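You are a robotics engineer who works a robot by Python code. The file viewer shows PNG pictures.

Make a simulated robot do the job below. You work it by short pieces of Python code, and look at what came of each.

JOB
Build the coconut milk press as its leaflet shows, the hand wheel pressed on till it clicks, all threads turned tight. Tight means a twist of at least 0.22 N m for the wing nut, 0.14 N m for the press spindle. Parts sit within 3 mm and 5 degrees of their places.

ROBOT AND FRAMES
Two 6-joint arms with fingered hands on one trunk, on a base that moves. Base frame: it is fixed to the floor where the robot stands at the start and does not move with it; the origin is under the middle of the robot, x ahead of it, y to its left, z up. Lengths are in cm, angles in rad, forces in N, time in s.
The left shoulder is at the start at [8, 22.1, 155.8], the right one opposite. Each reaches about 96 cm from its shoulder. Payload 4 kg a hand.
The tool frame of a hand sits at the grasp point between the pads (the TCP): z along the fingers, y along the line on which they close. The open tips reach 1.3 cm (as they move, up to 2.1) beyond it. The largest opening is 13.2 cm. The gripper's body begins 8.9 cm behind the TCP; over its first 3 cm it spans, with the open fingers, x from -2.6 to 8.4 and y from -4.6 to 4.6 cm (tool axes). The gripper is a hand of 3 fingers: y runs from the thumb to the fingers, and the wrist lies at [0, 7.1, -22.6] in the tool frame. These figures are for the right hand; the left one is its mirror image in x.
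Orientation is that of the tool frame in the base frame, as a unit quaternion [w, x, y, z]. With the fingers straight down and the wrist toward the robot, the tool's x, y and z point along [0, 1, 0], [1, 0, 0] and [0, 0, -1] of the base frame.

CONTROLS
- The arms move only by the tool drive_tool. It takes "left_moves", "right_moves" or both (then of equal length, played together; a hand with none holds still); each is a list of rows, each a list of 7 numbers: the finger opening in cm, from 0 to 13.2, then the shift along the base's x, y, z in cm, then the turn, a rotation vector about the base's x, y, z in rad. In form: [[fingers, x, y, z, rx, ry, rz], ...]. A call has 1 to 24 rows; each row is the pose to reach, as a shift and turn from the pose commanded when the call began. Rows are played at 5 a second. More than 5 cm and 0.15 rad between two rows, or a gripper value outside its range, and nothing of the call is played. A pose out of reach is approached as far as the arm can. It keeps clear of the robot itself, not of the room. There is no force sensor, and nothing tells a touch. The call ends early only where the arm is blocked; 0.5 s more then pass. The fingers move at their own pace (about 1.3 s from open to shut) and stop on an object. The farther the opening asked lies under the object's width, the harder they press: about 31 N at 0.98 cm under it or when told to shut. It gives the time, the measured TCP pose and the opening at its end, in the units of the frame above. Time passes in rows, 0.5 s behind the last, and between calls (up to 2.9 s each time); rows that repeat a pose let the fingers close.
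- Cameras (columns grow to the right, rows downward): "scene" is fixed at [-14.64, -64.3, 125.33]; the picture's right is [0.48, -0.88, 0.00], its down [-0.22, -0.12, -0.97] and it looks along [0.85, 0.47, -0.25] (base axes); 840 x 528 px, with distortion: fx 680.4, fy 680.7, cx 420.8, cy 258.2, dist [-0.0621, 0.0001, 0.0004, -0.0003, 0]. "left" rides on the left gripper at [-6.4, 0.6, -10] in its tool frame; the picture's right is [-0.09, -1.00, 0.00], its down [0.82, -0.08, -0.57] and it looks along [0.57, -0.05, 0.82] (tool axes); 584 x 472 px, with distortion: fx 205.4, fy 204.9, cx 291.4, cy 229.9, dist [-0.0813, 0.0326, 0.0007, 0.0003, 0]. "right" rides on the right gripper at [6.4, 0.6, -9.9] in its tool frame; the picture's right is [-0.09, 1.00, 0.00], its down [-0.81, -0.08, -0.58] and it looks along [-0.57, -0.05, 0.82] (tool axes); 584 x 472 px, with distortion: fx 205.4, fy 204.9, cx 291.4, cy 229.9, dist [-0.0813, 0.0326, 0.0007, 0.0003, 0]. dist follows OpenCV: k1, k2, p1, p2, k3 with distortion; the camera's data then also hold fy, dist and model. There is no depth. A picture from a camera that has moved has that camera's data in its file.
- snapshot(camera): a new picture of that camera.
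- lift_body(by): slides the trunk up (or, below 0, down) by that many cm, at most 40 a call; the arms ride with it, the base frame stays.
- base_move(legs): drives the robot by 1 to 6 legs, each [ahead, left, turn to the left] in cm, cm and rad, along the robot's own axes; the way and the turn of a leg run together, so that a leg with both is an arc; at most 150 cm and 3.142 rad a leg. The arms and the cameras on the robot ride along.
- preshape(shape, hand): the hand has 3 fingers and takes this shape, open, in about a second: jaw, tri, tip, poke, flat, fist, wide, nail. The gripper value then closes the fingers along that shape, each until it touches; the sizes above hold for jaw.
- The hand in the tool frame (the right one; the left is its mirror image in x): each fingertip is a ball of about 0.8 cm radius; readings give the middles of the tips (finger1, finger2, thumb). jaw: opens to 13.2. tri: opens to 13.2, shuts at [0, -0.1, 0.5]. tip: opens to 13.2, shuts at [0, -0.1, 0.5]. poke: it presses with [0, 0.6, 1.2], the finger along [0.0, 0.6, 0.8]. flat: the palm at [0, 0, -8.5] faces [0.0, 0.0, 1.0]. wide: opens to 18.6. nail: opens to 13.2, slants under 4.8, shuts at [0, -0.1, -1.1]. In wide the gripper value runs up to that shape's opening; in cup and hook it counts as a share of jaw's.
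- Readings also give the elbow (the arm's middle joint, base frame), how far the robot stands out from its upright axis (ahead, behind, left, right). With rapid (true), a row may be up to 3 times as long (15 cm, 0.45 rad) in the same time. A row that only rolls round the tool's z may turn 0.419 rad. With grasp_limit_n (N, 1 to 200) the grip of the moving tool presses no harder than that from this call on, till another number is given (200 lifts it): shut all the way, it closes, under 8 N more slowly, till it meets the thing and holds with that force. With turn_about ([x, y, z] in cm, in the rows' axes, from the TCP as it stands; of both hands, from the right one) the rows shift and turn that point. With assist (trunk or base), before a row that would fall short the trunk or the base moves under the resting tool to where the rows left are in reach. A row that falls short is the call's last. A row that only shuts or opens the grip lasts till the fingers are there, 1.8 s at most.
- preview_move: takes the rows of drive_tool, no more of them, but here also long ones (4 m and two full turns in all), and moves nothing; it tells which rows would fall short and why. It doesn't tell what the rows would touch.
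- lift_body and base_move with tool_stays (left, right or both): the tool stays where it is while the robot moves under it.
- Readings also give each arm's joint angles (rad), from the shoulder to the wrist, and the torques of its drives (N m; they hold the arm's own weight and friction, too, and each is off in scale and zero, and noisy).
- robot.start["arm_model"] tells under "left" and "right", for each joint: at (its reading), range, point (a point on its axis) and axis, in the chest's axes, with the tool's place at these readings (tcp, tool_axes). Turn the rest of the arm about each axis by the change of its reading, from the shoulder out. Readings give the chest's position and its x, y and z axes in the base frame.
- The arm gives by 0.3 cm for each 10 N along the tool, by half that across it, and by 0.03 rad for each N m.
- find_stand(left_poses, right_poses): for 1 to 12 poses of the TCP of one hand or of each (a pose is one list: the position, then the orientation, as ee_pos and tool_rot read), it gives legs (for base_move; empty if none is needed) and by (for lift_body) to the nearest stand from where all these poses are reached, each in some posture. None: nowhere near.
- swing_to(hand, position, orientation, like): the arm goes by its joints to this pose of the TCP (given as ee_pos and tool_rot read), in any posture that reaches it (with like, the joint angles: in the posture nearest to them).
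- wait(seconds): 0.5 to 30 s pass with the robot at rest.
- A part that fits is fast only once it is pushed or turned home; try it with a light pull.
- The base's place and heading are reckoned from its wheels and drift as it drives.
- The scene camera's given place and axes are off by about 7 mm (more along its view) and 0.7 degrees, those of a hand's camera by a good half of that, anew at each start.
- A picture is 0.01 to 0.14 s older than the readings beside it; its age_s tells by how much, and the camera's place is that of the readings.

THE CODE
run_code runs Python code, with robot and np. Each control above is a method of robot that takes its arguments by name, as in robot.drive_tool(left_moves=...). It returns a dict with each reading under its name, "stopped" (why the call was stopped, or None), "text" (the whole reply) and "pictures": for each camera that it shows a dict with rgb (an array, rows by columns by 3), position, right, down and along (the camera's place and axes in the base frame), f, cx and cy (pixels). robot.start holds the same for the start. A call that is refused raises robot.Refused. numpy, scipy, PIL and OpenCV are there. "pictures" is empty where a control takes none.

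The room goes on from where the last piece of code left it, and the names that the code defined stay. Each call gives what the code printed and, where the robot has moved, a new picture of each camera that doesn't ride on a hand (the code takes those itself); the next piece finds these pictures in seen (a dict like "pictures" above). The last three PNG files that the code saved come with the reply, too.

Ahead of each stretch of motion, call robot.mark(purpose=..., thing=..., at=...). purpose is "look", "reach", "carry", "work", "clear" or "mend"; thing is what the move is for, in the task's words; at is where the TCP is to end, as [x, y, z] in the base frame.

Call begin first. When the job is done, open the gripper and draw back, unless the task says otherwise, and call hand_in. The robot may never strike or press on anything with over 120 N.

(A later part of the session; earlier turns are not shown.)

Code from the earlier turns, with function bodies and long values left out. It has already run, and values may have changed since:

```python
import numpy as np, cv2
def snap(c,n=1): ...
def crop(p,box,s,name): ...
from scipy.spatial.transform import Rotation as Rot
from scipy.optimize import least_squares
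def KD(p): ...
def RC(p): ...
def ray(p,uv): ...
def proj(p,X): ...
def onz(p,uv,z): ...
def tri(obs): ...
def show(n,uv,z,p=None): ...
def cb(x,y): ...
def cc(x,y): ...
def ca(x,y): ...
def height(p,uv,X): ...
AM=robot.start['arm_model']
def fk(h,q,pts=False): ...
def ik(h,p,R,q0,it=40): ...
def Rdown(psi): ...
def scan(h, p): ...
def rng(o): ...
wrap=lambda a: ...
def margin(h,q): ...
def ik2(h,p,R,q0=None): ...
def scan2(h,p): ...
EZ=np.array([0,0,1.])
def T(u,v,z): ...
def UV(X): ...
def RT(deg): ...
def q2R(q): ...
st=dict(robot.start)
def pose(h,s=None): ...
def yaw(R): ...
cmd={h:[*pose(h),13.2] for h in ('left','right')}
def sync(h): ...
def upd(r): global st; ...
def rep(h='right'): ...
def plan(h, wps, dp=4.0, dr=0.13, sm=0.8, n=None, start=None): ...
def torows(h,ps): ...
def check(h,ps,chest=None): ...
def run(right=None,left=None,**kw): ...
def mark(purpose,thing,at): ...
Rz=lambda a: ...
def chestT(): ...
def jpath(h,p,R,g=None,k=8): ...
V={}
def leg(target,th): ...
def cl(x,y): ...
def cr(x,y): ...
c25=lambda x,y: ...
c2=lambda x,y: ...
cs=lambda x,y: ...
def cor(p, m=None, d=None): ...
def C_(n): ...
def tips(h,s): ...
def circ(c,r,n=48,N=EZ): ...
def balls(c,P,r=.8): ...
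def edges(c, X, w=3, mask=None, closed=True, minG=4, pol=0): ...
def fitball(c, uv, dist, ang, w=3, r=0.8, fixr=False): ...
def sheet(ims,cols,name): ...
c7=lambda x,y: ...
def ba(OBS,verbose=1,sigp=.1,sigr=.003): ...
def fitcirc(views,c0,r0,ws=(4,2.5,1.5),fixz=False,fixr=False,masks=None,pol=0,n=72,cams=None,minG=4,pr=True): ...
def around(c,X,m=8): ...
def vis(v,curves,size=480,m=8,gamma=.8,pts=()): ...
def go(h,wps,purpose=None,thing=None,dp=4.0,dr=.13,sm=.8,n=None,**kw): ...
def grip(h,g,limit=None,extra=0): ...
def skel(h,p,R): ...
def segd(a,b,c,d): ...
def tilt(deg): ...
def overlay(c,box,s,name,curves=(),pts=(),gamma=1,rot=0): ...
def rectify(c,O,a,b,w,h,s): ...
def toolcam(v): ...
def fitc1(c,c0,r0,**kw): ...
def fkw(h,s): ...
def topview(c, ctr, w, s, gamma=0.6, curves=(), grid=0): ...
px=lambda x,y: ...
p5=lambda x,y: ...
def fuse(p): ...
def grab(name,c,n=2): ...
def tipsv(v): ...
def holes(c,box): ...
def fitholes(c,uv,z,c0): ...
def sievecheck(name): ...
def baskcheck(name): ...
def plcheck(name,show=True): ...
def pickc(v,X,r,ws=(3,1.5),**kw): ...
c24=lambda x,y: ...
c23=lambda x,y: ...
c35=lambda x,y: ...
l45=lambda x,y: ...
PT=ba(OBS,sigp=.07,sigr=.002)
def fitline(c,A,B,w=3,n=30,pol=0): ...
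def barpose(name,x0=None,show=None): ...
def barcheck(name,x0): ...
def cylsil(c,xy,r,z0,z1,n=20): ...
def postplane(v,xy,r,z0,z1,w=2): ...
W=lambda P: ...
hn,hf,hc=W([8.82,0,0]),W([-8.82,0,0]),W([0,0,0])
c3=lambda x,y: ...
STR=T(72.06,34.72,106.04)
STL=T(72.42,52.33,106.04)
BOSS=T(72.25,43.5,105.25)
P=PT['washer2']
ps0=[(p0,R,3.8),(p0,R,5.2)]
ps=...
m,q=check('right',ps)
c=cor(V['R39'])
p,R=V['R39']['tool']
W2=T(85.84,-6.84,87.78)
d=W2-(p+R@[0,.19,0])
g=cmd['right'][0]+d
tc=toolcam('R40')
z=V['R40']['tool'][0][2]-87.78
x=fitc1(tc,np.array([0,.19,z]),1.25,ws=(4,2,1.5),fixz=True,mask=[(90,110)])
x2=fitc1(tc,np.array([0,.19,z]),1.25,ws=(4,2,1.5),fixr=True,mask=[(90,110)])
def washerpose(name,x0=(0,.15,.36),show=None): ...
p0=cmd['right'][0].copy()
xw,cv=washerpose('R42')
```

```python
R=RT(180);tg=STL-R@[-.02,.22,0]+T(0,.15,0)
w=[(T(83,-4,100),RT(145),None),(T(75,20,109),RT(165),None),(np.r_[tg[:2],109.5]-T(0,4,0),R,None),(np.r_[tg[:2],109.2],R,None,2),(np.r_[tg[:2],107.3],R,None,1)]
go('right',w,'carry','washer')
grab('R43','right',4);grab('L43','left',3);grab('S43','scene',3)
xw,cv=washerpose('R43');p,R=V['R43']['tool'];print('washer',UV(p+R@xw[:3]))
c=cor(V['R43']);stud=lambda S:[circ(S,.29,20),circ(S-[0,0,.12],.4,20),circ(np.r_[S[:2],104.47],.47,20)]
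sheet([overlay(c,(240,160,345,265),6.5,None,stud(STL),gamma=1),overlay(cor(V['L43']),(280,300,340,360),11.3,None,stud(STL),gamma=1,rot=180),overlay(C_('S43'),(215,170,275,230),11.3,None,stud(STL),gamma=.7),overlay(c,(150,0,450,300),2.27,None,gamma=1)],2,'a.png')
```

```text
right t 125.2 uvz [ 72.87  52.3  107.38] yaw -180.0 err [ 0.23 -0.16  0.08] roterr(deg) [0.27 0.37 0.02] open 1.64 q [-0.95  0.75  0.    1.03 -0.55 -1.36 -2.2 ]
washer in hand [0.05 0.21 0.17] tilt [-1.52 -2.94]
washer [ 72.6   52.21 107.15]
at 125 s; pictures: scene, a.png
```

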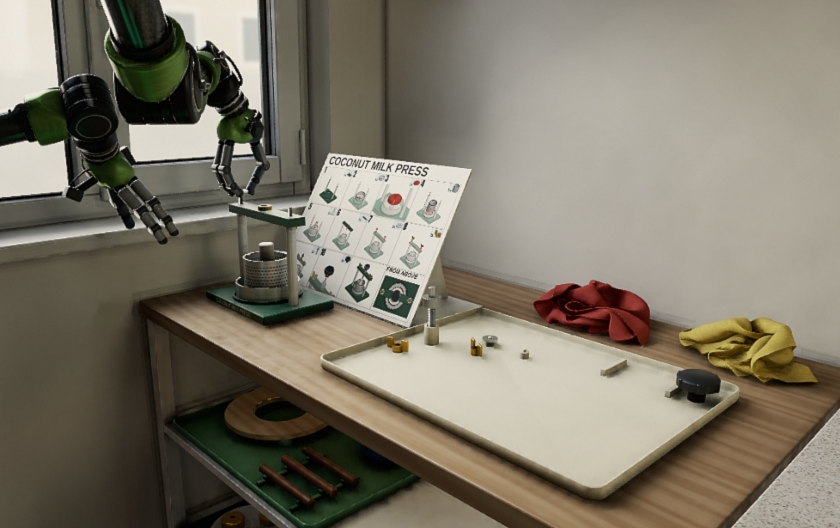

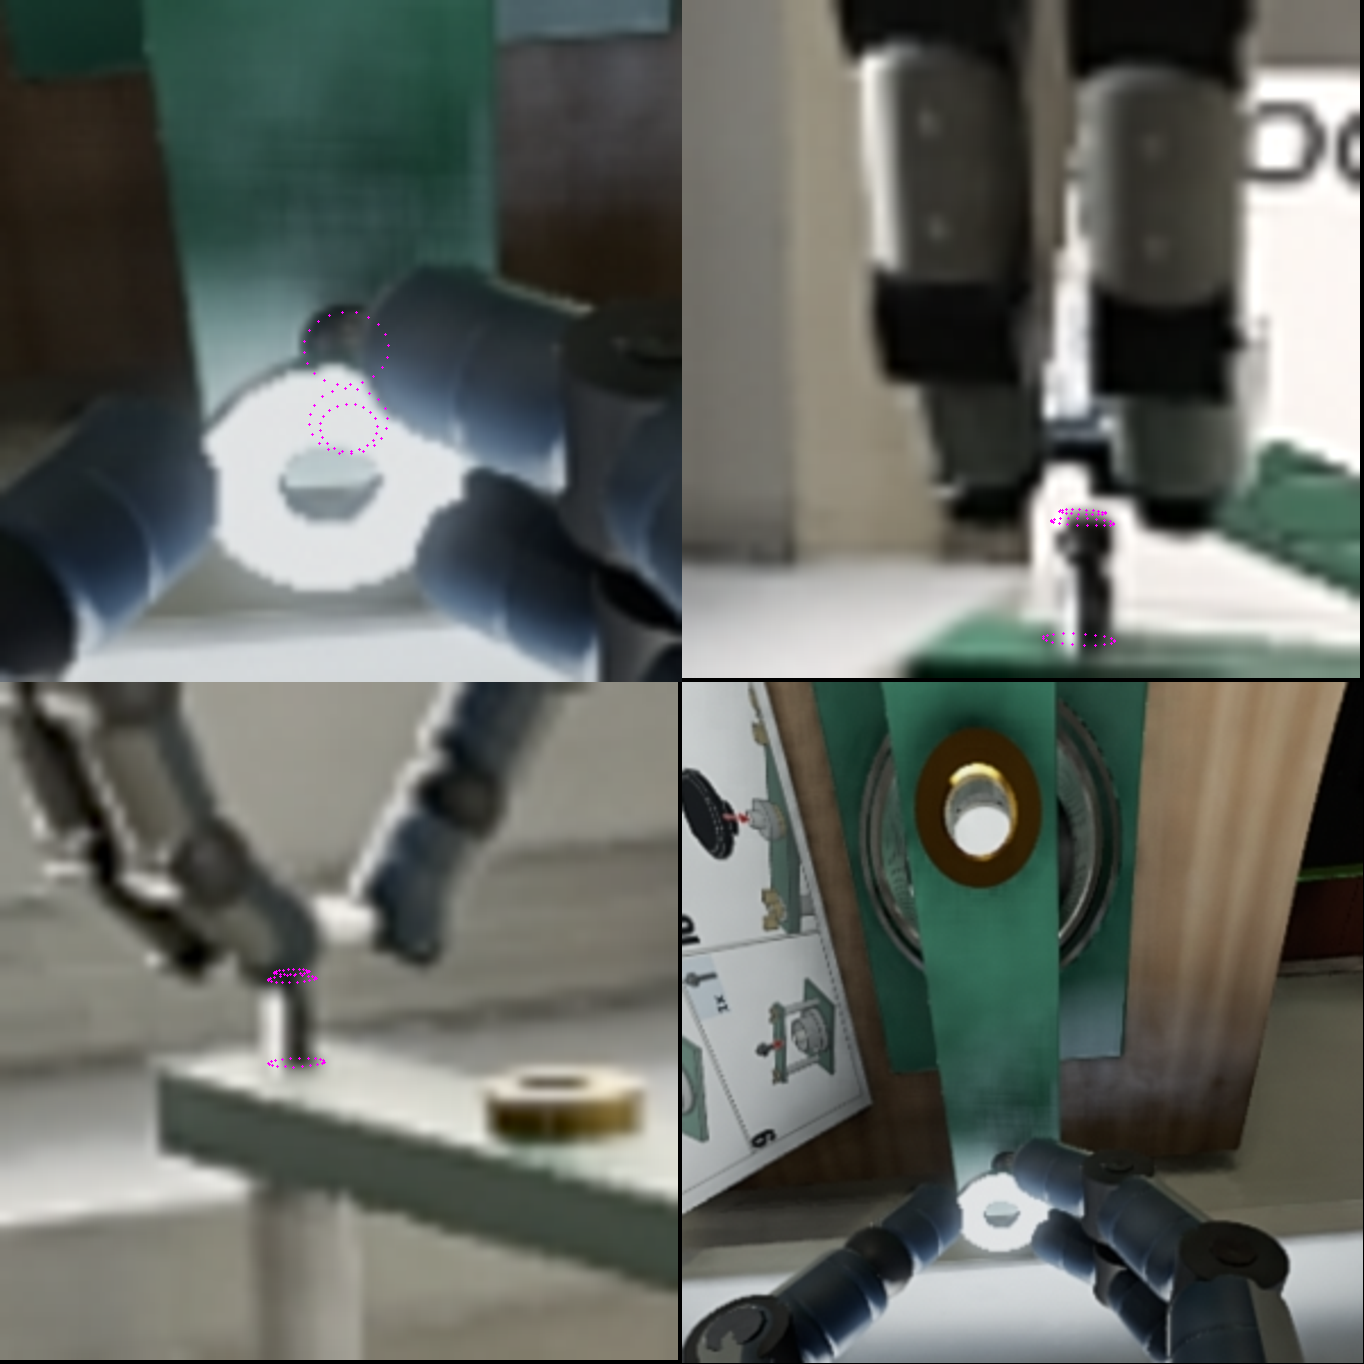

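```python
def bossfit(name,show=None,z=105.27):
    c=cor(V[name]);x=fitc1(c,np.r_[BOSS[:2],z],1.27,ws=(5,2.5,1.5),fixz=True)
    if show: vis(c,[circ(x[:3],x[3])],500).save(show)
    return x
xb=bossfit('R43');print('boss',UV(xb[:3]),xb[3])
xb38=fitc1(cor(V['R38']),np.r_[hc[:2],105.27],1.27,ws=(4,2,1.5),fixz=True,mask=[(90,110)]);print('boss38',UV(xb38[:3]),xb38[3])
xb33=fitc1(toolcam('R33'),np.array([0,0,-.85]),1.27,ws=(4,2,1.5),fixz=True,mask=[(90,110)]);print('boss33',xb33)
c=cor(V['R43']);p,R=V['R43']['tool']
xf=fitc1(c,np.r_[STL[:2],104.47],.47,ws=(2,1.5),fixz=True,fixr=True,mask=[(-130,60)],pol=1);print('foot',UV(xf[:3]))
for z in (.2,.35,.5): 
    x=fitc1(toolcam('R43'),np.array([0,.2,z]),1.25,ws=(2,1.5),fixz=True,mask=[(90,40),(-110,35),(-10,10)],pol=-1);print(x,UV(p+R@x[:3]))
for sg in (1,-1):
    E=fitline(c,T(72.3+sg*1.66,46,104.47),T(72.4+sg*1.66,50.5,104.47),w=4);X=np.array([UV(t) for t in onz(c,E,104.47)]);print(np.polyfit(X[:,1]-52.3,X[:,0],1),np.median(X[:,0]+.027*(52.3-X[:,1])))
```

```text
boss [ 72.25  43.51 105.27] 1.2806040504442018
boss38 [ 72.3   43.47 105.27] 1.308940636505832
boss33 [-0.04  0.01 -0.85  1.3 ]
foot [ 72.44  52.24 104.47]
[0.01 0.23 0.2  1.28] [ 72.58  52.25 107.12]
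[-0.1   0.21  0.35  1.3 ] [ 72.59  52.36 106.97]
[-0.18  0.22  0.5   1.3 ] [ 72.58  52.45 106.82]
[ 0.02 74.09] 74.12977001009756
[ 0.07 70.99] 70.78121059496046
at 125 s; pictures: none, as the robot has not moved
```

```python
g=cmd['right'][0]+T(-.16,-.03,0)
go('right',[(np.r_[g[:2],106.9],None,None,.3),(np.r_[g[:2],106.3],None,None,.35)],'carry','washer',sm=.4)
grab('R44','right',4);grab('L44','left',3);print(st['right_fingertips'],st['right_joint torques'])
c=cor(V['R44'])
sheet([overlay(c,(240,170,345,275),6.5,None,[],gamma=1.2),overlay(cor(V['L44']),(280,300,340,360),11.3,None,gamma=1,rot=180)],2,'a.png')
```

```text
right t 126.5 uvz [ 72.5   52.27 106.43] yaw -180.0 err [ 0.02 -0.16  0.13] roterr(deg) [0.27 0.37 0.02] open 1.64 q [-0.95  0.74  0.    1.02 -0.56 -1.34 -2.19]
[[1.15, 1.46, 0.52], [-1.11, 1.67, 0.48], [0.02, -1.71, 0.38]] [1.03, 22.52, 0.14, 8.4, -0.49, 0.3, -0.01]
at 126 s; pictures: scene, a.png
```

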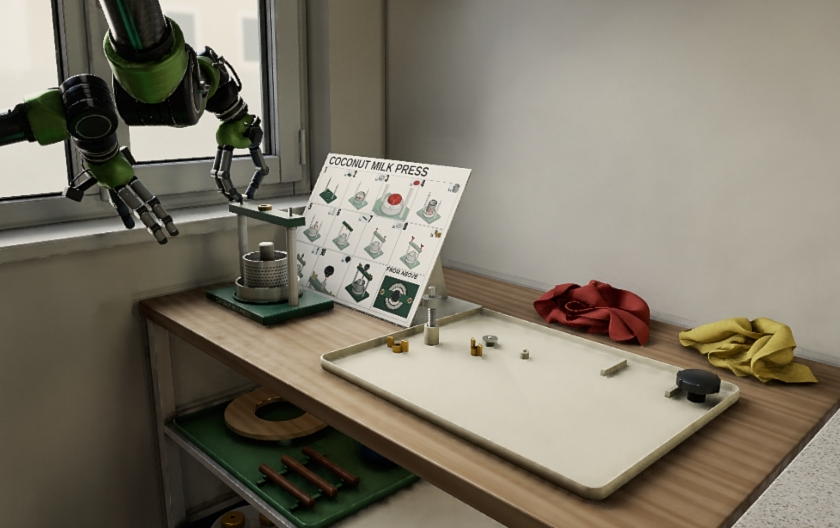

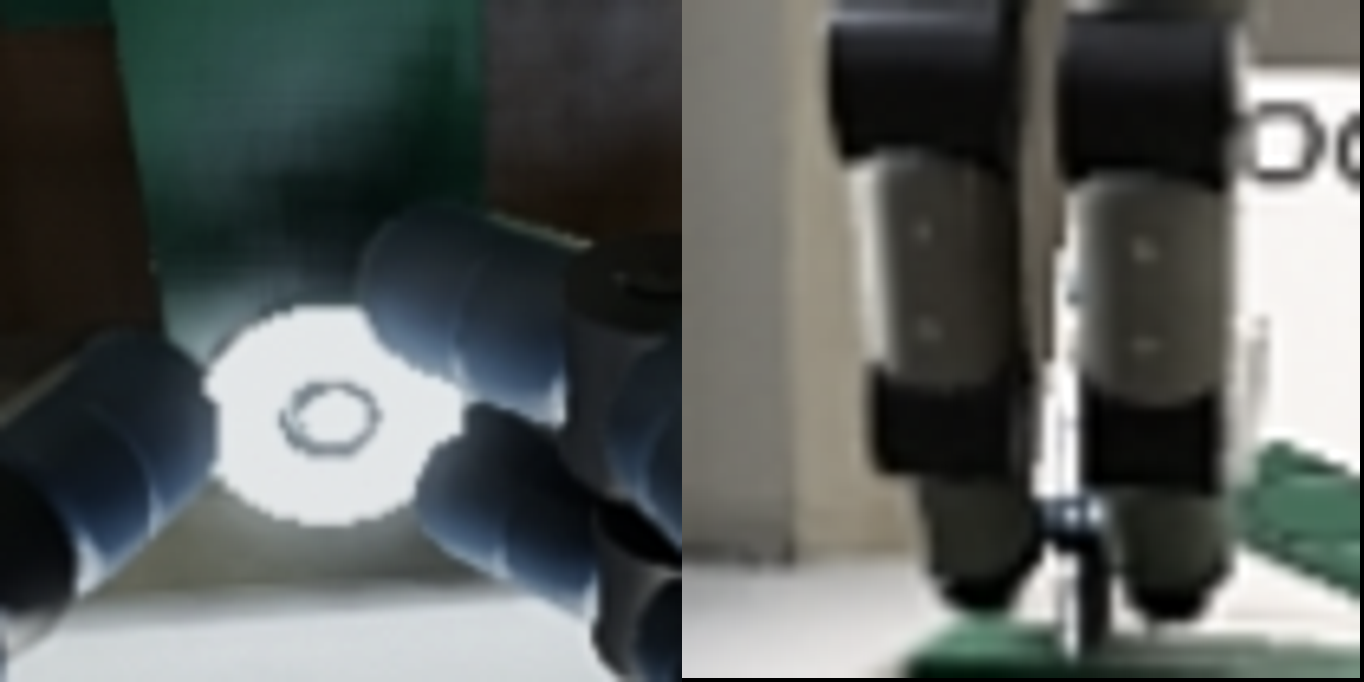

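```python
g=cmd['right'][0].copy();g[2]=105.72;R=cmd['right'][1]
mark('carry','washer',g)
run(right=[(g+[0,0,.3],R,0),(g,R,0),(g,R,0)]);rep();print(st['right_joint torques'])
grab('R45','right',2)
mark('clear','washer',g+[0,0,3])
run(right=[(g,R,2.6),(g+[0,0,.2],R,3.6),(g+[0,0,1.2],R,4.2),(g+[0,0,3],R,4.2)]);rep()
grab('R46','right',3);grab('L46','left',3)
sheet([overlay(cor(V['R45']),(240,170,345,275),6.5,None,[],gamma=1.2),overlay(cor(V['R46']),(240,140,345,245),6.5,None,[circ(np.r_[STL[:2],104.75],1.25)],gamma=1.2),overlay(cor(V['L46']),(280,290,340,350),11.3,None,gamma=1,rot=180)],2,'a.png')
```

```text
right t 127.2 uvz [ 72.49  52.41 105.81] yaw -180.0 err [ 0.01 -0.02  0.09] roterr(deg) [0.27 0.37 0.02] open 1.64 q [-0.95  0.75  0.    1.   -0.56 -1.33 -2.18]
[1.44, 22.97, 0.11, 8.87, -0.56, 0.43, 0.0]
right t 129.2 uvz [ 72.63  52.37 108.74] yaw -180.0 err [ 0.15 -0.06  0.02] roterr(deg) [0.36 0.3  0.02] open 4.25 q [-0.95  0.76  0.    1.07 -0.55 -1.4  -2.22]
at 129 s; pictures: scene, a.png
```

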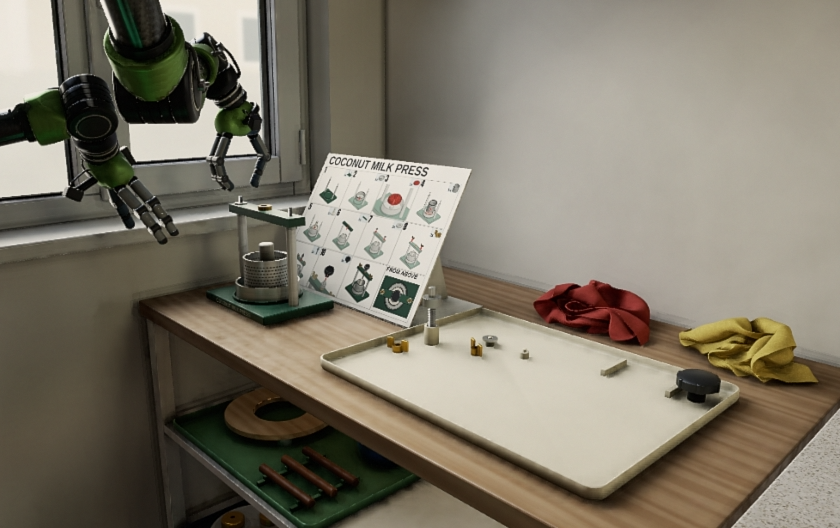

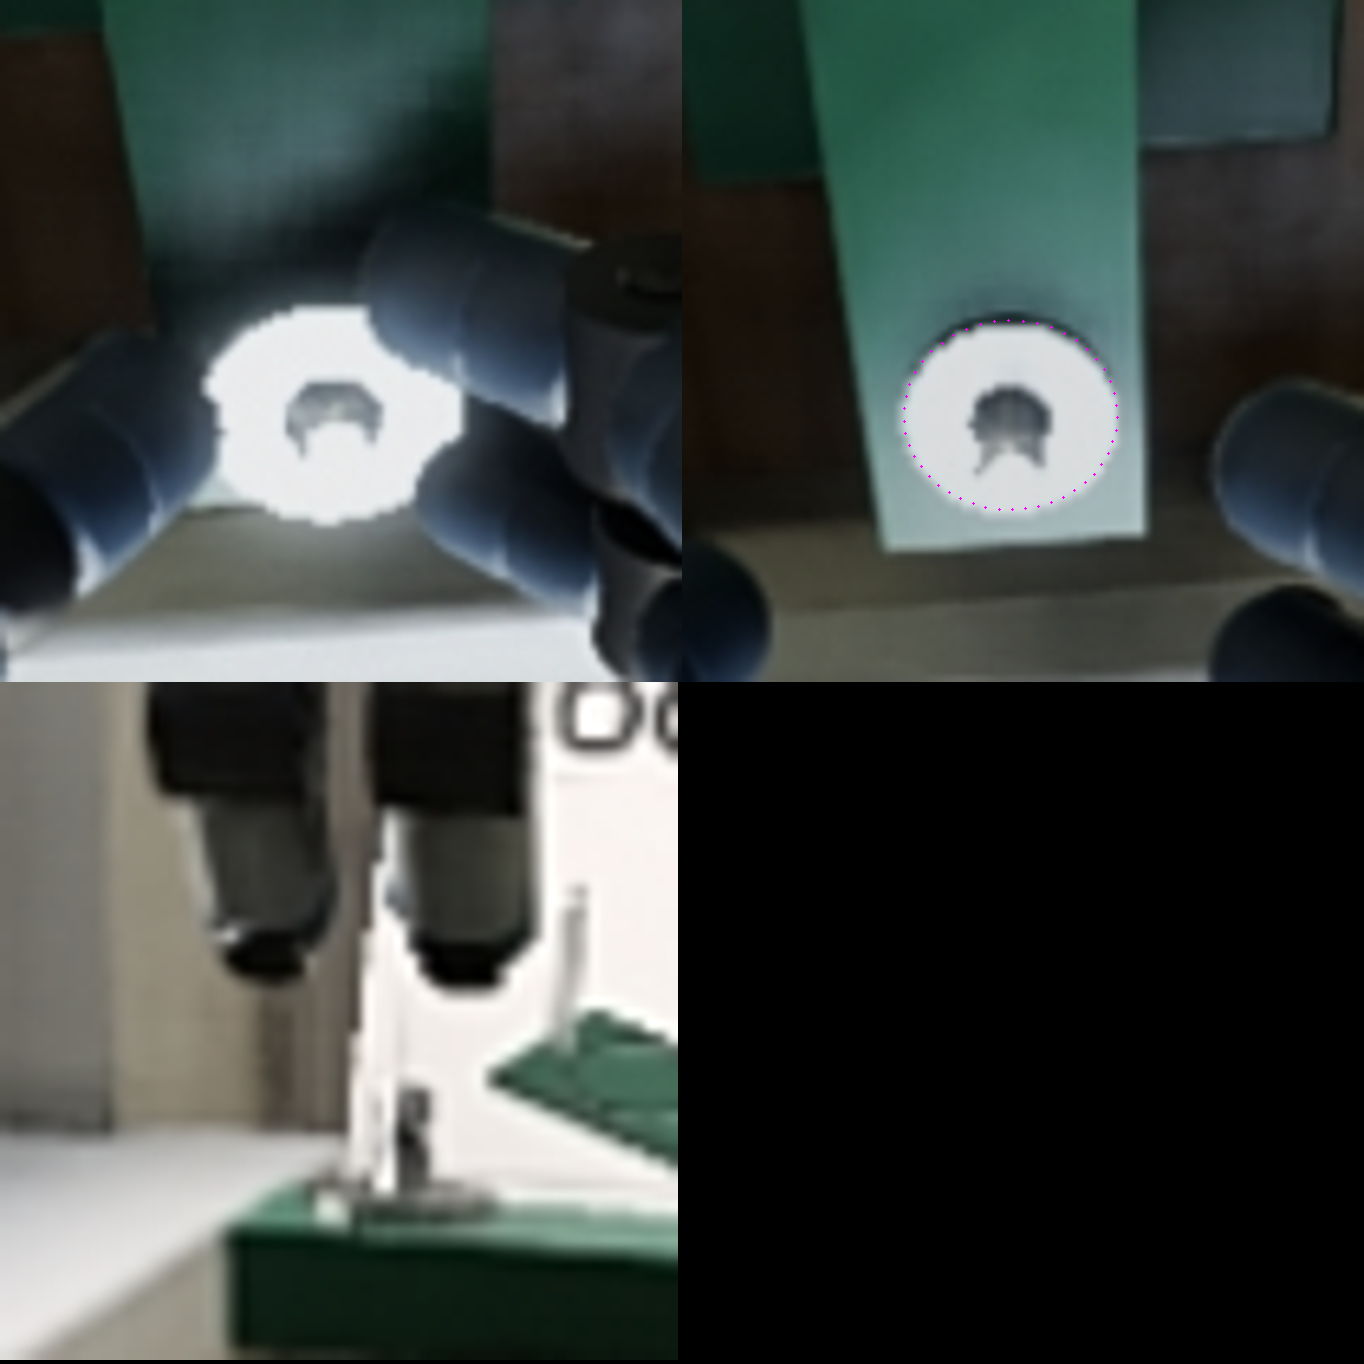

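```python
P=T(85.98,.15,87.75);R=RT(112);tg=P-R@[0,.19,0]+T(-.03,.14,0)
w=[(T(72.5,45,109.5),RT(176),4.2),(T(76,22,108),RT(150),4.2),(np.r_[tg[:2],101]+T(0,2,0),RT(116),4.0),(np.r_[tg[:2],96],R,4.0,3),(np.r_[tg[:2],90.5],R,4.0,2.2)]
go('right',w,'reach','washer')
grab('R47','right',4);c=cor(V['R47'])
x=fitc1(c,P,1.25,ws=(4,2,1.5),fixz=True,mask=[(90,110)]);print(UV(x[:3]),x[3]);xw1=x
overlay(c,(140,60,460,320),4.2,'a.png',[circ(x[:3],x[3])]+balls(c,tipsv('R47')),[PT[k] for k in PT],gamma=.9)
```

```text
right t 133.7 uvz [85.88 -0.13 90.64] yaw 112.0 err [-0.14 -0.24  0.14] roterr(deg) [ 0.19 -0.18  0.01] open 4.04 q [-0.1   0.48  0.    1.   -0.69 -1.32 -1.74]
[85.89  0.14 87.75] 1.2407251472968444
at 134 s; pictures: scene, a.png
```

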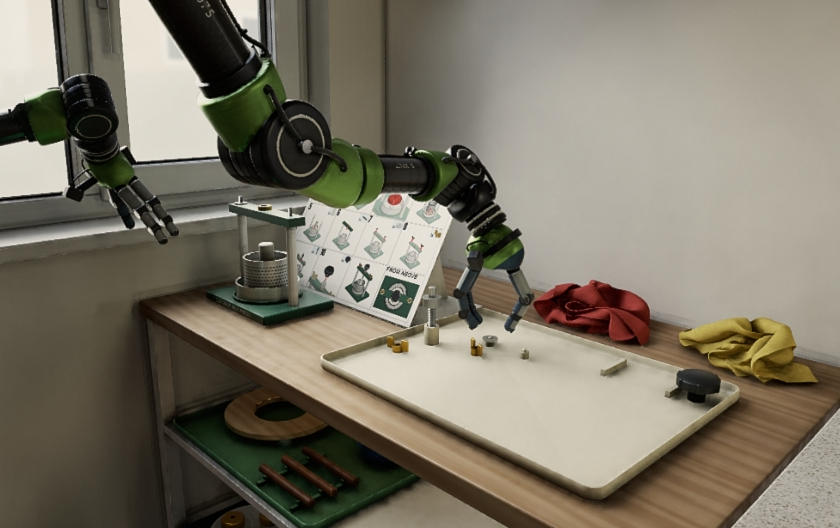

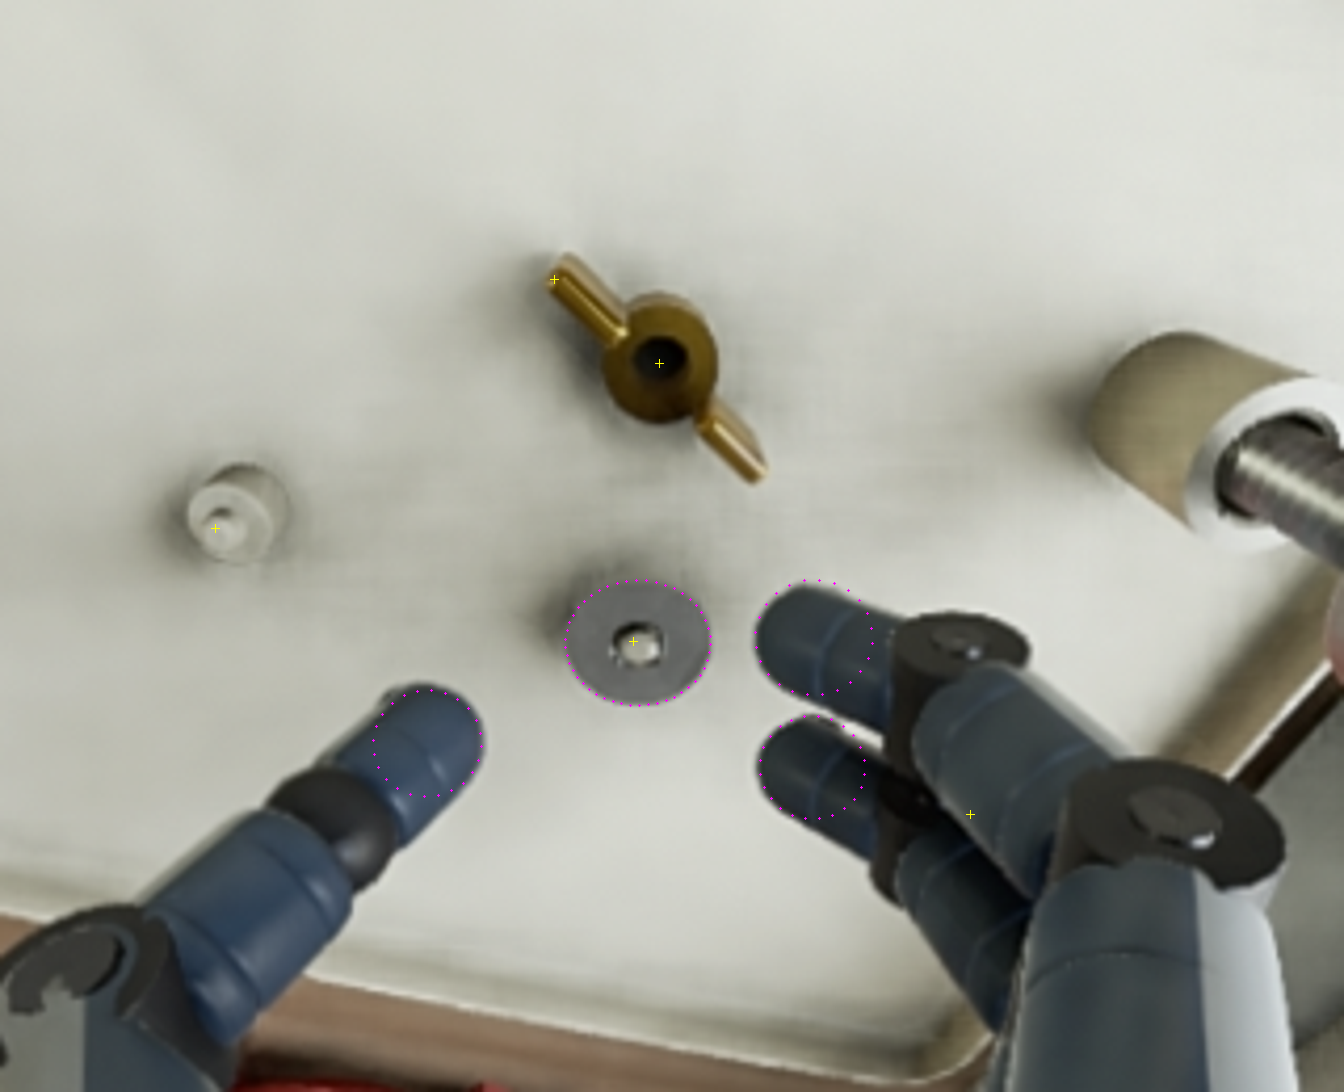

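```python
p,R=V['R47']['tool'];d=xw1[:3]-(p+R@[0,.19,0]);g=cmd['right'][0]+d;g[2]=88.03;print(UV(d))
go('right',[(np.r_[g[:2],89.2],None,3.9,1.2),(g,None,3.5,1.0)],'reach','washer',sm=.5);print(st['right_fingertips'],st['right_joint torques'])
grab('R48','right',3);tc=toolcam('R48');z=V['R48']['tool'][0][2]-87.75
x=fitc1(tc,np.array([0,.19,z]),1.25,ws=(4,2,1.5),fixz=True,mask=[(90,110)]);print(x)
x2=fitc1(tc,np.array([0,.19,z]),1.245,ws=(4,2,1.5),fixr=True,mask=[(90,110)]);print(x2)
```

```text
[ 0.02  0.1  -2.84]
right t 135.7 uvz [86.03  0.05 87.99] yaw 112.0 err [-0.01 -0.17 -0.04] roterr(deg) [ 0.19 -0.18  0.01] open 3.39 q [-0.1   0.51  0.    0.89 -0.7  -1.25 -1.68]
[[1.21, 2.51, 0.52], [-1.2, 2.53, 0.5], [0.06, -2.62, 0.35]] [0.48, 19.25, 0.24, 7.93, -0.53, -0.19, -0.05]
[0.09 0.16 0.35 1.24]
[0.08 0.16 0.36 1.24]
at 136 s; pictures: scene
```

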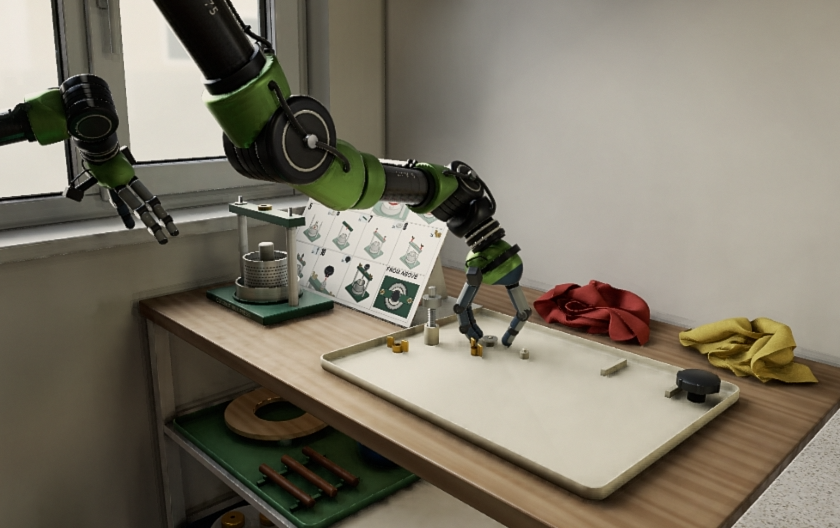

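```python
mark('reach','washer',cmd['right'][0])
grip('right',0,6,extra=2)
grab('R49','right',3);xw,_=washerpose('R49')
assert 1.4<st['right_opening']<2.2
p0=cmd['right'][0].copy();R=RT(180);tg=STR-R@[0,.2,0]+T(-.08,.15,0)
w=[(p0+[0,0,1.2],None,None,.6),(p0+[0,0,5],None,None,2),(p0+T(-1,1,12),RT(125),None),(T(76,20,108),RT(165),None),(np.r_[tg[:2],109.3]-T(0,3,0),R,None),(np.r_[tg[:2],109.2],R,None,2),(np.r_[tg[:2],107.3],R,None,1)]
go('right',w,'carry','washer')
grab('R50','right',4);grab('L50','left',3)
xw,cv=washerpose('R50');p,R=V['R50']['tool'];print('washer',UV(p+R@xw[:3]))
c=cor(V['R50'])
def barout(): 
    d=(STL-STR);d/=np.linalg.norm(d);n=np.cross(d,EZ);a=np.r_[STR[:2],104.47]-2.0*d;b=np.r_[STL[:2],104.47]+2*d
    return [np.linspace(a+1.66*n,b+1.66*n,100),np.linspace(a-1.66*n,b-1.66*n,100),np.linspace(a+1.66*n,a-1.66*n,16),np.linspace(b+1.66*n,b-1.66*n,16)]
overlay(c,(220,150,365,330),7,'a.png',stud(STR)+barout()+[circ(np.r_[BOSS[:2],105.27],1.28)],gamma=1)
```

```text
open 1.74 tips [[1.18, 1.72, 0.45], [-1.22, 1.72, 0.52], [-0.01, -1.7, 0.38]] t 137.3
washer in hand [0.03 0.17 0.5 ] tilt [-7.36  0.  ]
right t 141.8 uvz [ 72.25  34.86 107.36] yaw 179.9 err [ 0.07 -0.01  0.06] roterr(deg) [ 0.09 -0.07 -0.14] open 1.72 q [-0.75  0.37  0.    1.68 -0.45 -1.5  -2.49]
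washer in hand [0.11 0.23 0.25] tilt [-1.81 -3.28]
washer [ 72.01  34.72 107.09]
at 142 s; pictures: scene, a.png
```

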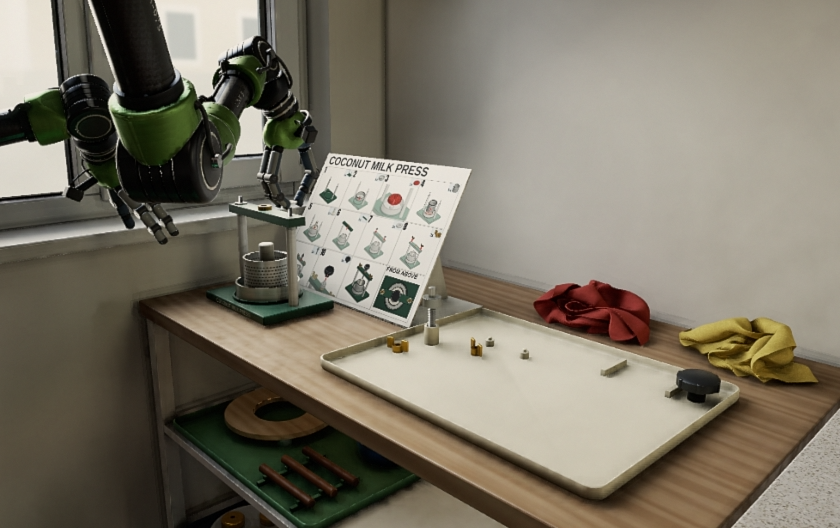

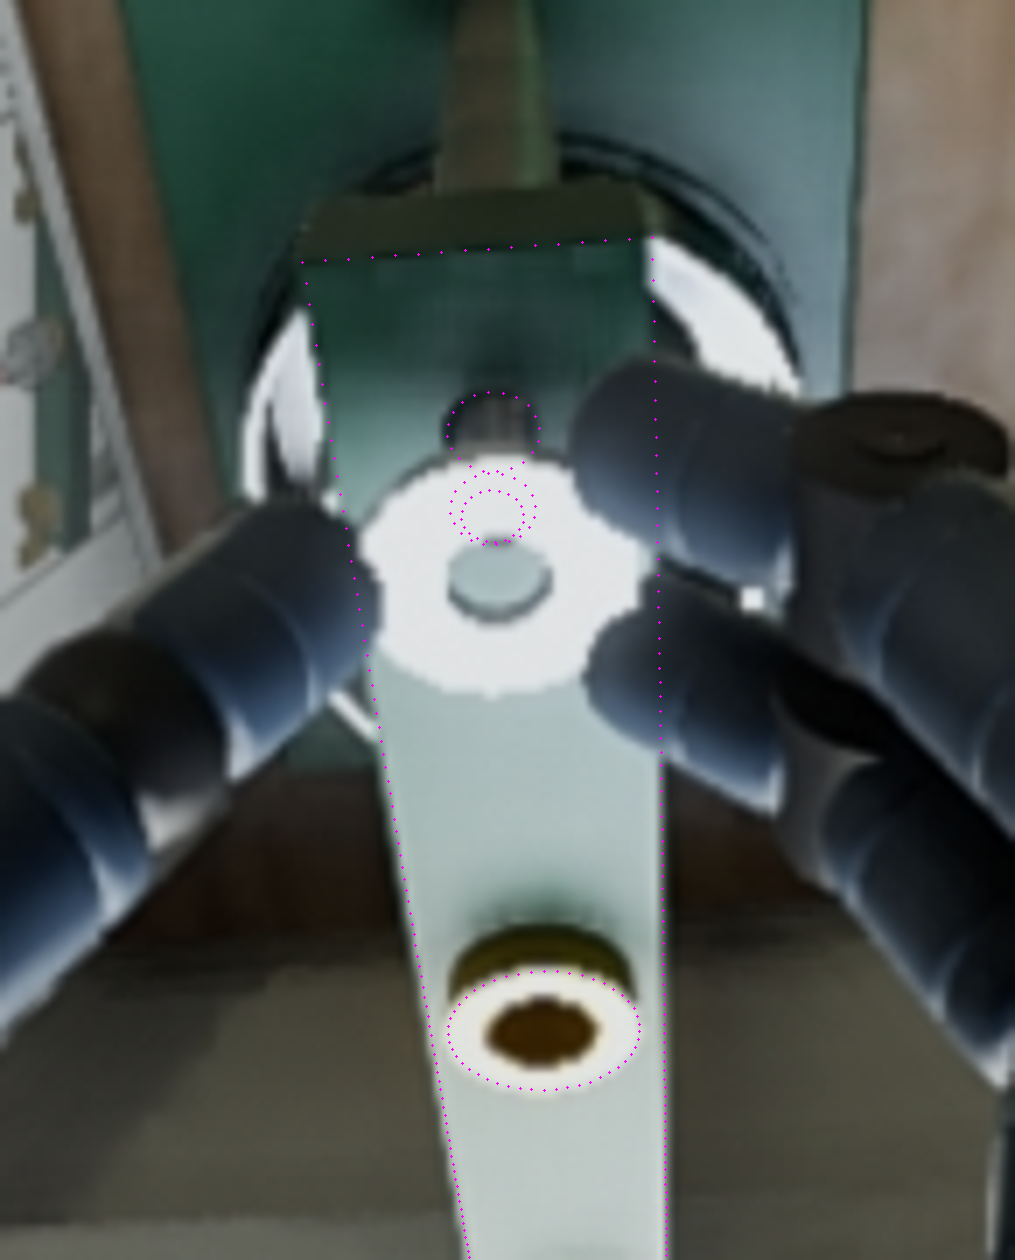

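```python
g=cmd['right'][0]+T(.07,-.04,0)
go('right',[(np.r_[g[:2],106.9],None,None,.3),(np.r_[g[:2],106.3],None,None,.35)],'carry','washer',sm=.4)
grab('R51','right',4);print(st['right_fingertips'],st['right_joint torques'])
overlay(cor(V['R51']),(240,170,345,275),6.5,'a.png',[],gamma=1.2)
```

```text
right t 142.9 uvz [ 72.22  34.91 106.44] yaw 179.9 err [-0.03  0.08  0.14] roterr(deg) [ 0.09 -0.07 -0.14] open 1.63 q [-0.75  0.36  0.    1.66 -0.45 -1.48 -2.48]
[[1.17, 1.66, 0.55], [-1.24, 1.56, 0.5], [-0.01, -1.72, 0.41]] [0.56, 15.33, 0.22, 7.98, -0.34, 0.41, 0.02]
at 143 s; pictures: scene, a.png
```

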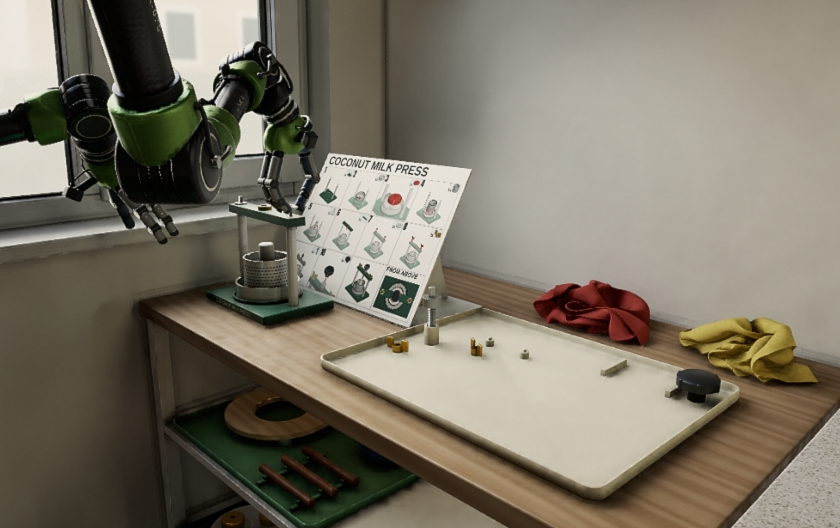

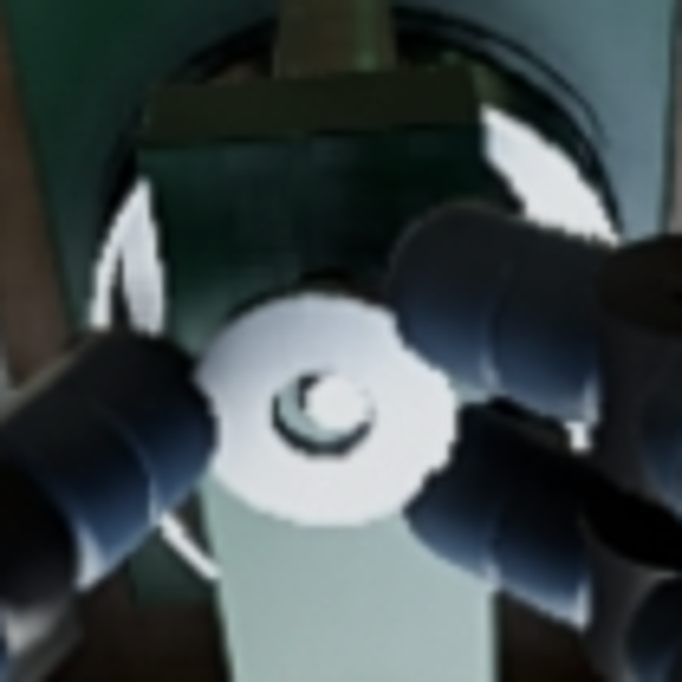

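```python
g=cmd['right'][0]+T(-.14,-.1,0)
mark('carry','washer',g)
run(right=[(g,cmd['right'][1],0),(g-[0,0,.12],cmd['right'][1],0)]);rep()
grab('R52','right',4);print(st['right_fingertips'],st['right_joint torques'])
overlay(cor(V['R52']),(240,170,345,275),6.5,'a.png',[],gamma=1.2)
```

```text
right t 144.1 uvz [ 72.12  34.73 106.2 ] yaw 179.9 err [ 0.01 -0.    0.02] roterr(deg) [ 0.09 -0.07 -0.14] open 1.62 q [-0.75  0.36  0.    1.66 -0.45 -1.48 -2.48]
[[1.17, 1.66, 0.55], [-1.24, 1.56, 0.5], [-0.01, -1.72, 0.41]] [2.4, 16.4, -0.03, 8.87, -0.48, 0.25, -0.14]
at 144 s; pictures: scene, a.png
```

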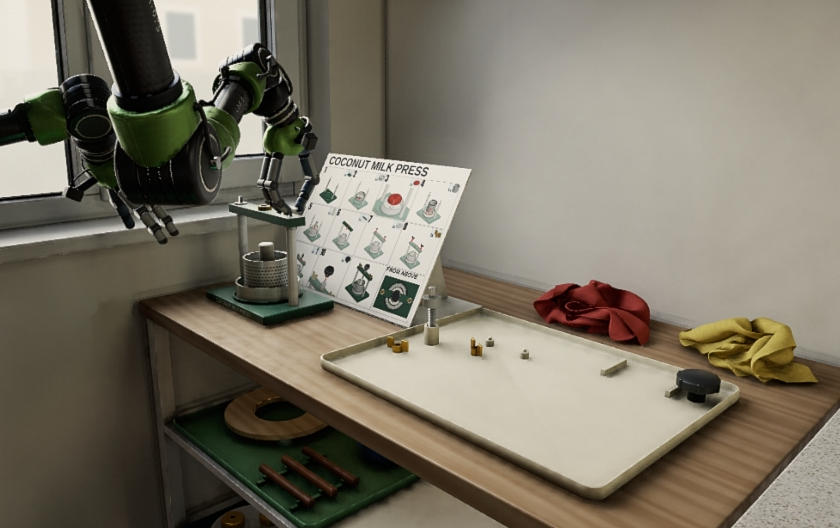

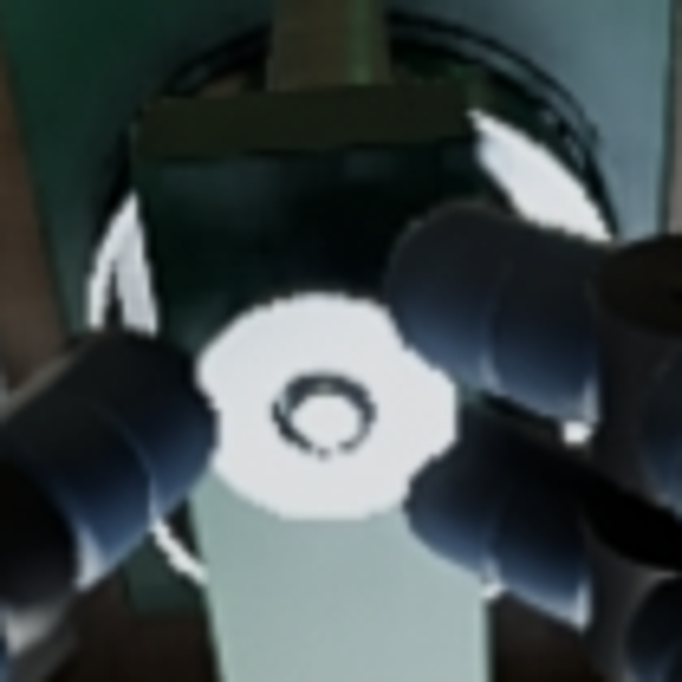

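```python
g=cmd['right'][0].copy();g[2]=105.78;R=cmd['right'][1]
mark('carry','washer',g)
run(right=[(g+[0,0,.2],R,0),(g,R,0),(g,R,0)]);rep();print(st['right_joint torques'])
grab('R53','right',2)
mark('clear','washer',g+[0,0,3])
run(right=[(g,R,2.6),(g+[0,0,.2],R,3.6),(g+[0,0,1.2],R,4.2),(g+[0,0,3],R,4.2)]);rep()
grab('R54','right',3);grab('S54','scene',3)
sheet([overlay(cor(V['R53']),(240,170,345,275),6.5,None,[],gamma=1.2),overlay(cor(V['R54']),(240,140,345,245),6.5,None,[circ(np.r_[STR[:2],104.75],1.25)],gamma=1.2),overlay(C_('S54'),(220,175,320,235),6.8,None,gamma=.8)],2,'a.png')
```

```text
right t 144.9 uvz [ 72.05  34.63 105.94] yaw 179.9 err [-0.06 -0.1   0.16] roterr(deg) [ 0.09 -0.07 -0.14] open 1.61 q [-0.75  0.35  0.    1.66 -0.45 -1.47 -2.48]
[1.68, 14.84, 0.23, 8.18, -0.8, 0.25, -0.15]
right t 146.9 uvz [ 72.19  34.61 108.85] yaw 179.9 err [ 0.08 -0.12  0.07] roterr(deg) [ 0.09 -0.07 -0.14] open 4.21 q [-0.74  0.38  0.    1.71 -0.45 -1.54 -2.51]
at 147 s; pictures: scene, a.png
```

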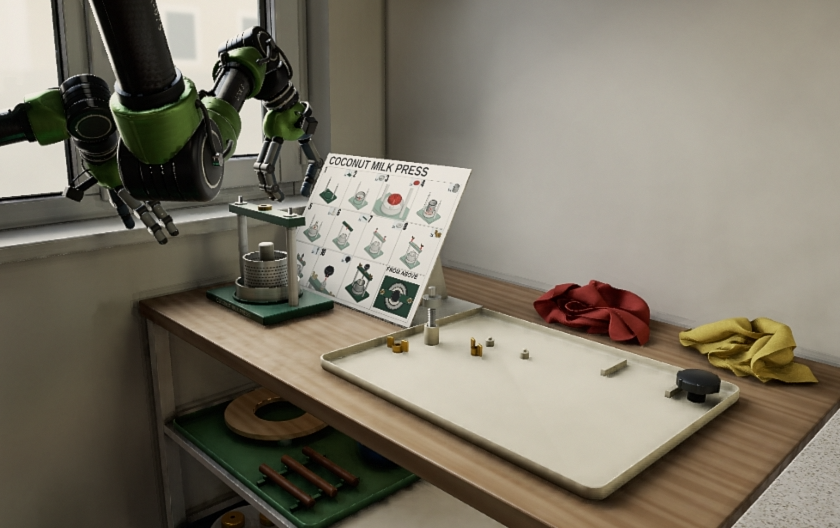

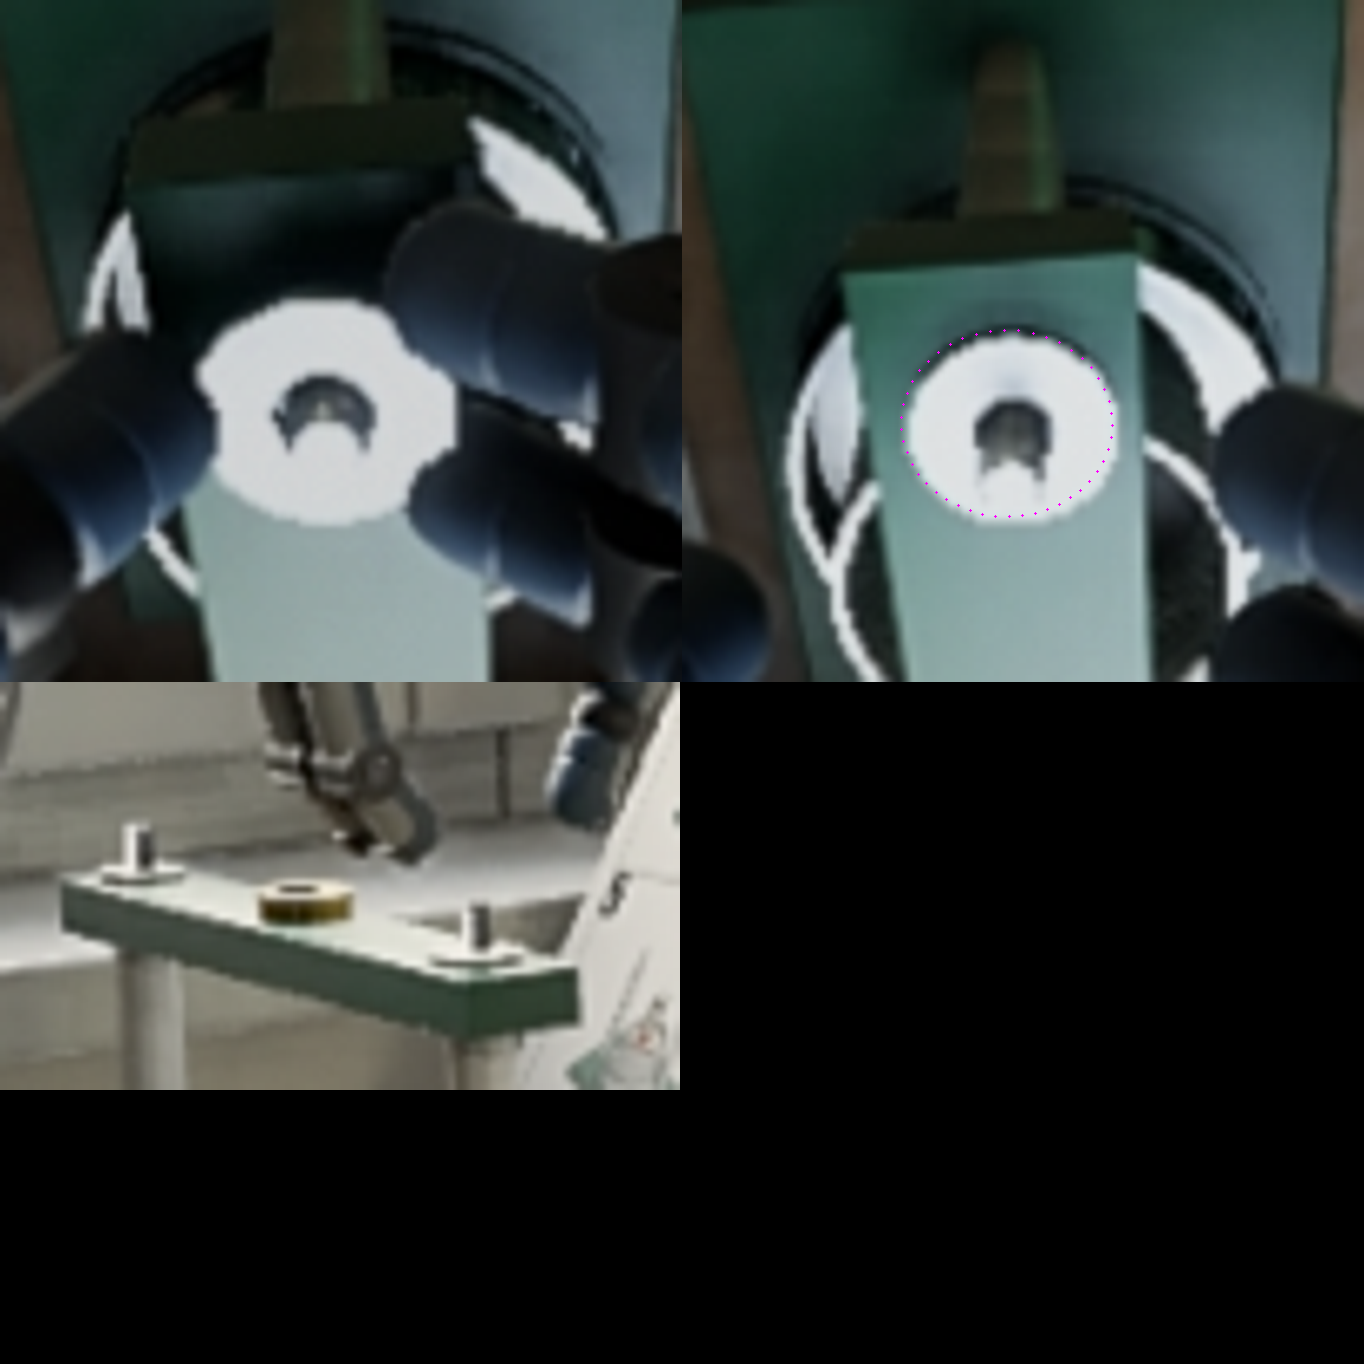

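```python
def RTt(deg,tau): return RT(deg)@Rot.from_rotvec([np.radians(-tau),0,0]).as_matrix()
print(UV(RTt(0,17)@[0,7.1,-22.6]))
m=AM['right'];sh=np.array(m['point'][1]);
def scanD(D,zc,z,tau,h='right'):
    s='';q=None
    for d in range(-170,171,10):
        R=Rdown(np.radians(d))@Rot.from_rotvec([np.radians(-tau),0,0]).as_matrix()
        q,q2,e=ik2(h,np.array([sh[0]+D,sh[1] if h=='right' else -sh[1],z-zc]),R,q);mg=margin(h,q)
        s+='x' if e>.1 else '#' if mg>.1 else '+' if mg>.02 else '.'
        if e>.1:q=None
    return s
for tau in (0,6,10,14,18):
    print('tau',tau)
    for D in (55,58,60,62,64,66): print(D,scanD(D,158.5,106.5,tau),' ',scanD(D,154,106.5,tau))
```

```text
[ 0.18  0.   23.69]
tau 0
55 +#########+.............+#########+   +########+...............+########+
58 +##########+...........+##########+   +#########...............+########+
60 +###########+#xxxxxxx#+###########+   +#########+.............+#########+
62 +###########xxxxxxxxxxx#...........   +##########+++xxxxxxx+++##########+
64 +#########xxxxxxxxxxxxxxx#########+   +##########xxxxxxxxxxxxx##########+
66 +#######xxxxxxxxxxxxxxxxxxx#######+   +#########xxxxxxxxxxxxxxx#########+
tau 6
55 +#########+.............+#########+   +########+...............+########+
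58 +##########+...........+##########+   +#########+.............+#########+
60 +###########++.......++###########+   +#########+.............+#########+
62 +##############xxxxx##############+   +##########+...........+##########+
64 +##########xxxxxxxxxxxxx##########+   +#############xxxxxxx#############+
66 +########xxxxxxxxxxxxxxxxx#........   +##########xxxxxxxxxxxxx##########+
tau 10
55 +#########+.............+#########+   +########+...............+########+
58 +##########+...........+##########+   +#########+.............+#########+
60 +###########++.......++###########+   +#########+.............+#########+
62 +#############+++++++#############+   +##########+...........+##########+
64 +############xxxxxxxxx############+   +###########+++.....+++###########+
66 +########xxxxxxxxxxxxxxxxx########+   +############xxxxxxxxx#............
tau 14
55 +##########+...........+##########+   +########+...............+########+
58 +##########++.........++##########+   +#########+.............+#########+
60 +###########++.......++###########+   +#########++...........++#########+
62 +#############++...++#############+   +##########++.........++##########+
64 +#################################+   +###########++.......++###########+
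66 +#########xxxxxxxxxxxxxxx#########+   +###############+++###############+
tau 18
55 +##########+...........+##########+   +########+...............+########+
58 +###########+.........+###########+   +#########+.............+#########+
60 +############+.......+############+   +##########+...........+##########+
62 +#############+++.+++#############+   +##########++.........++##########+
64 +################+################+   +###########++.......++###########+
66 +#################################+   +#############+++++++#############+
at 147 s; pictures: none, as the robot has not moved
```

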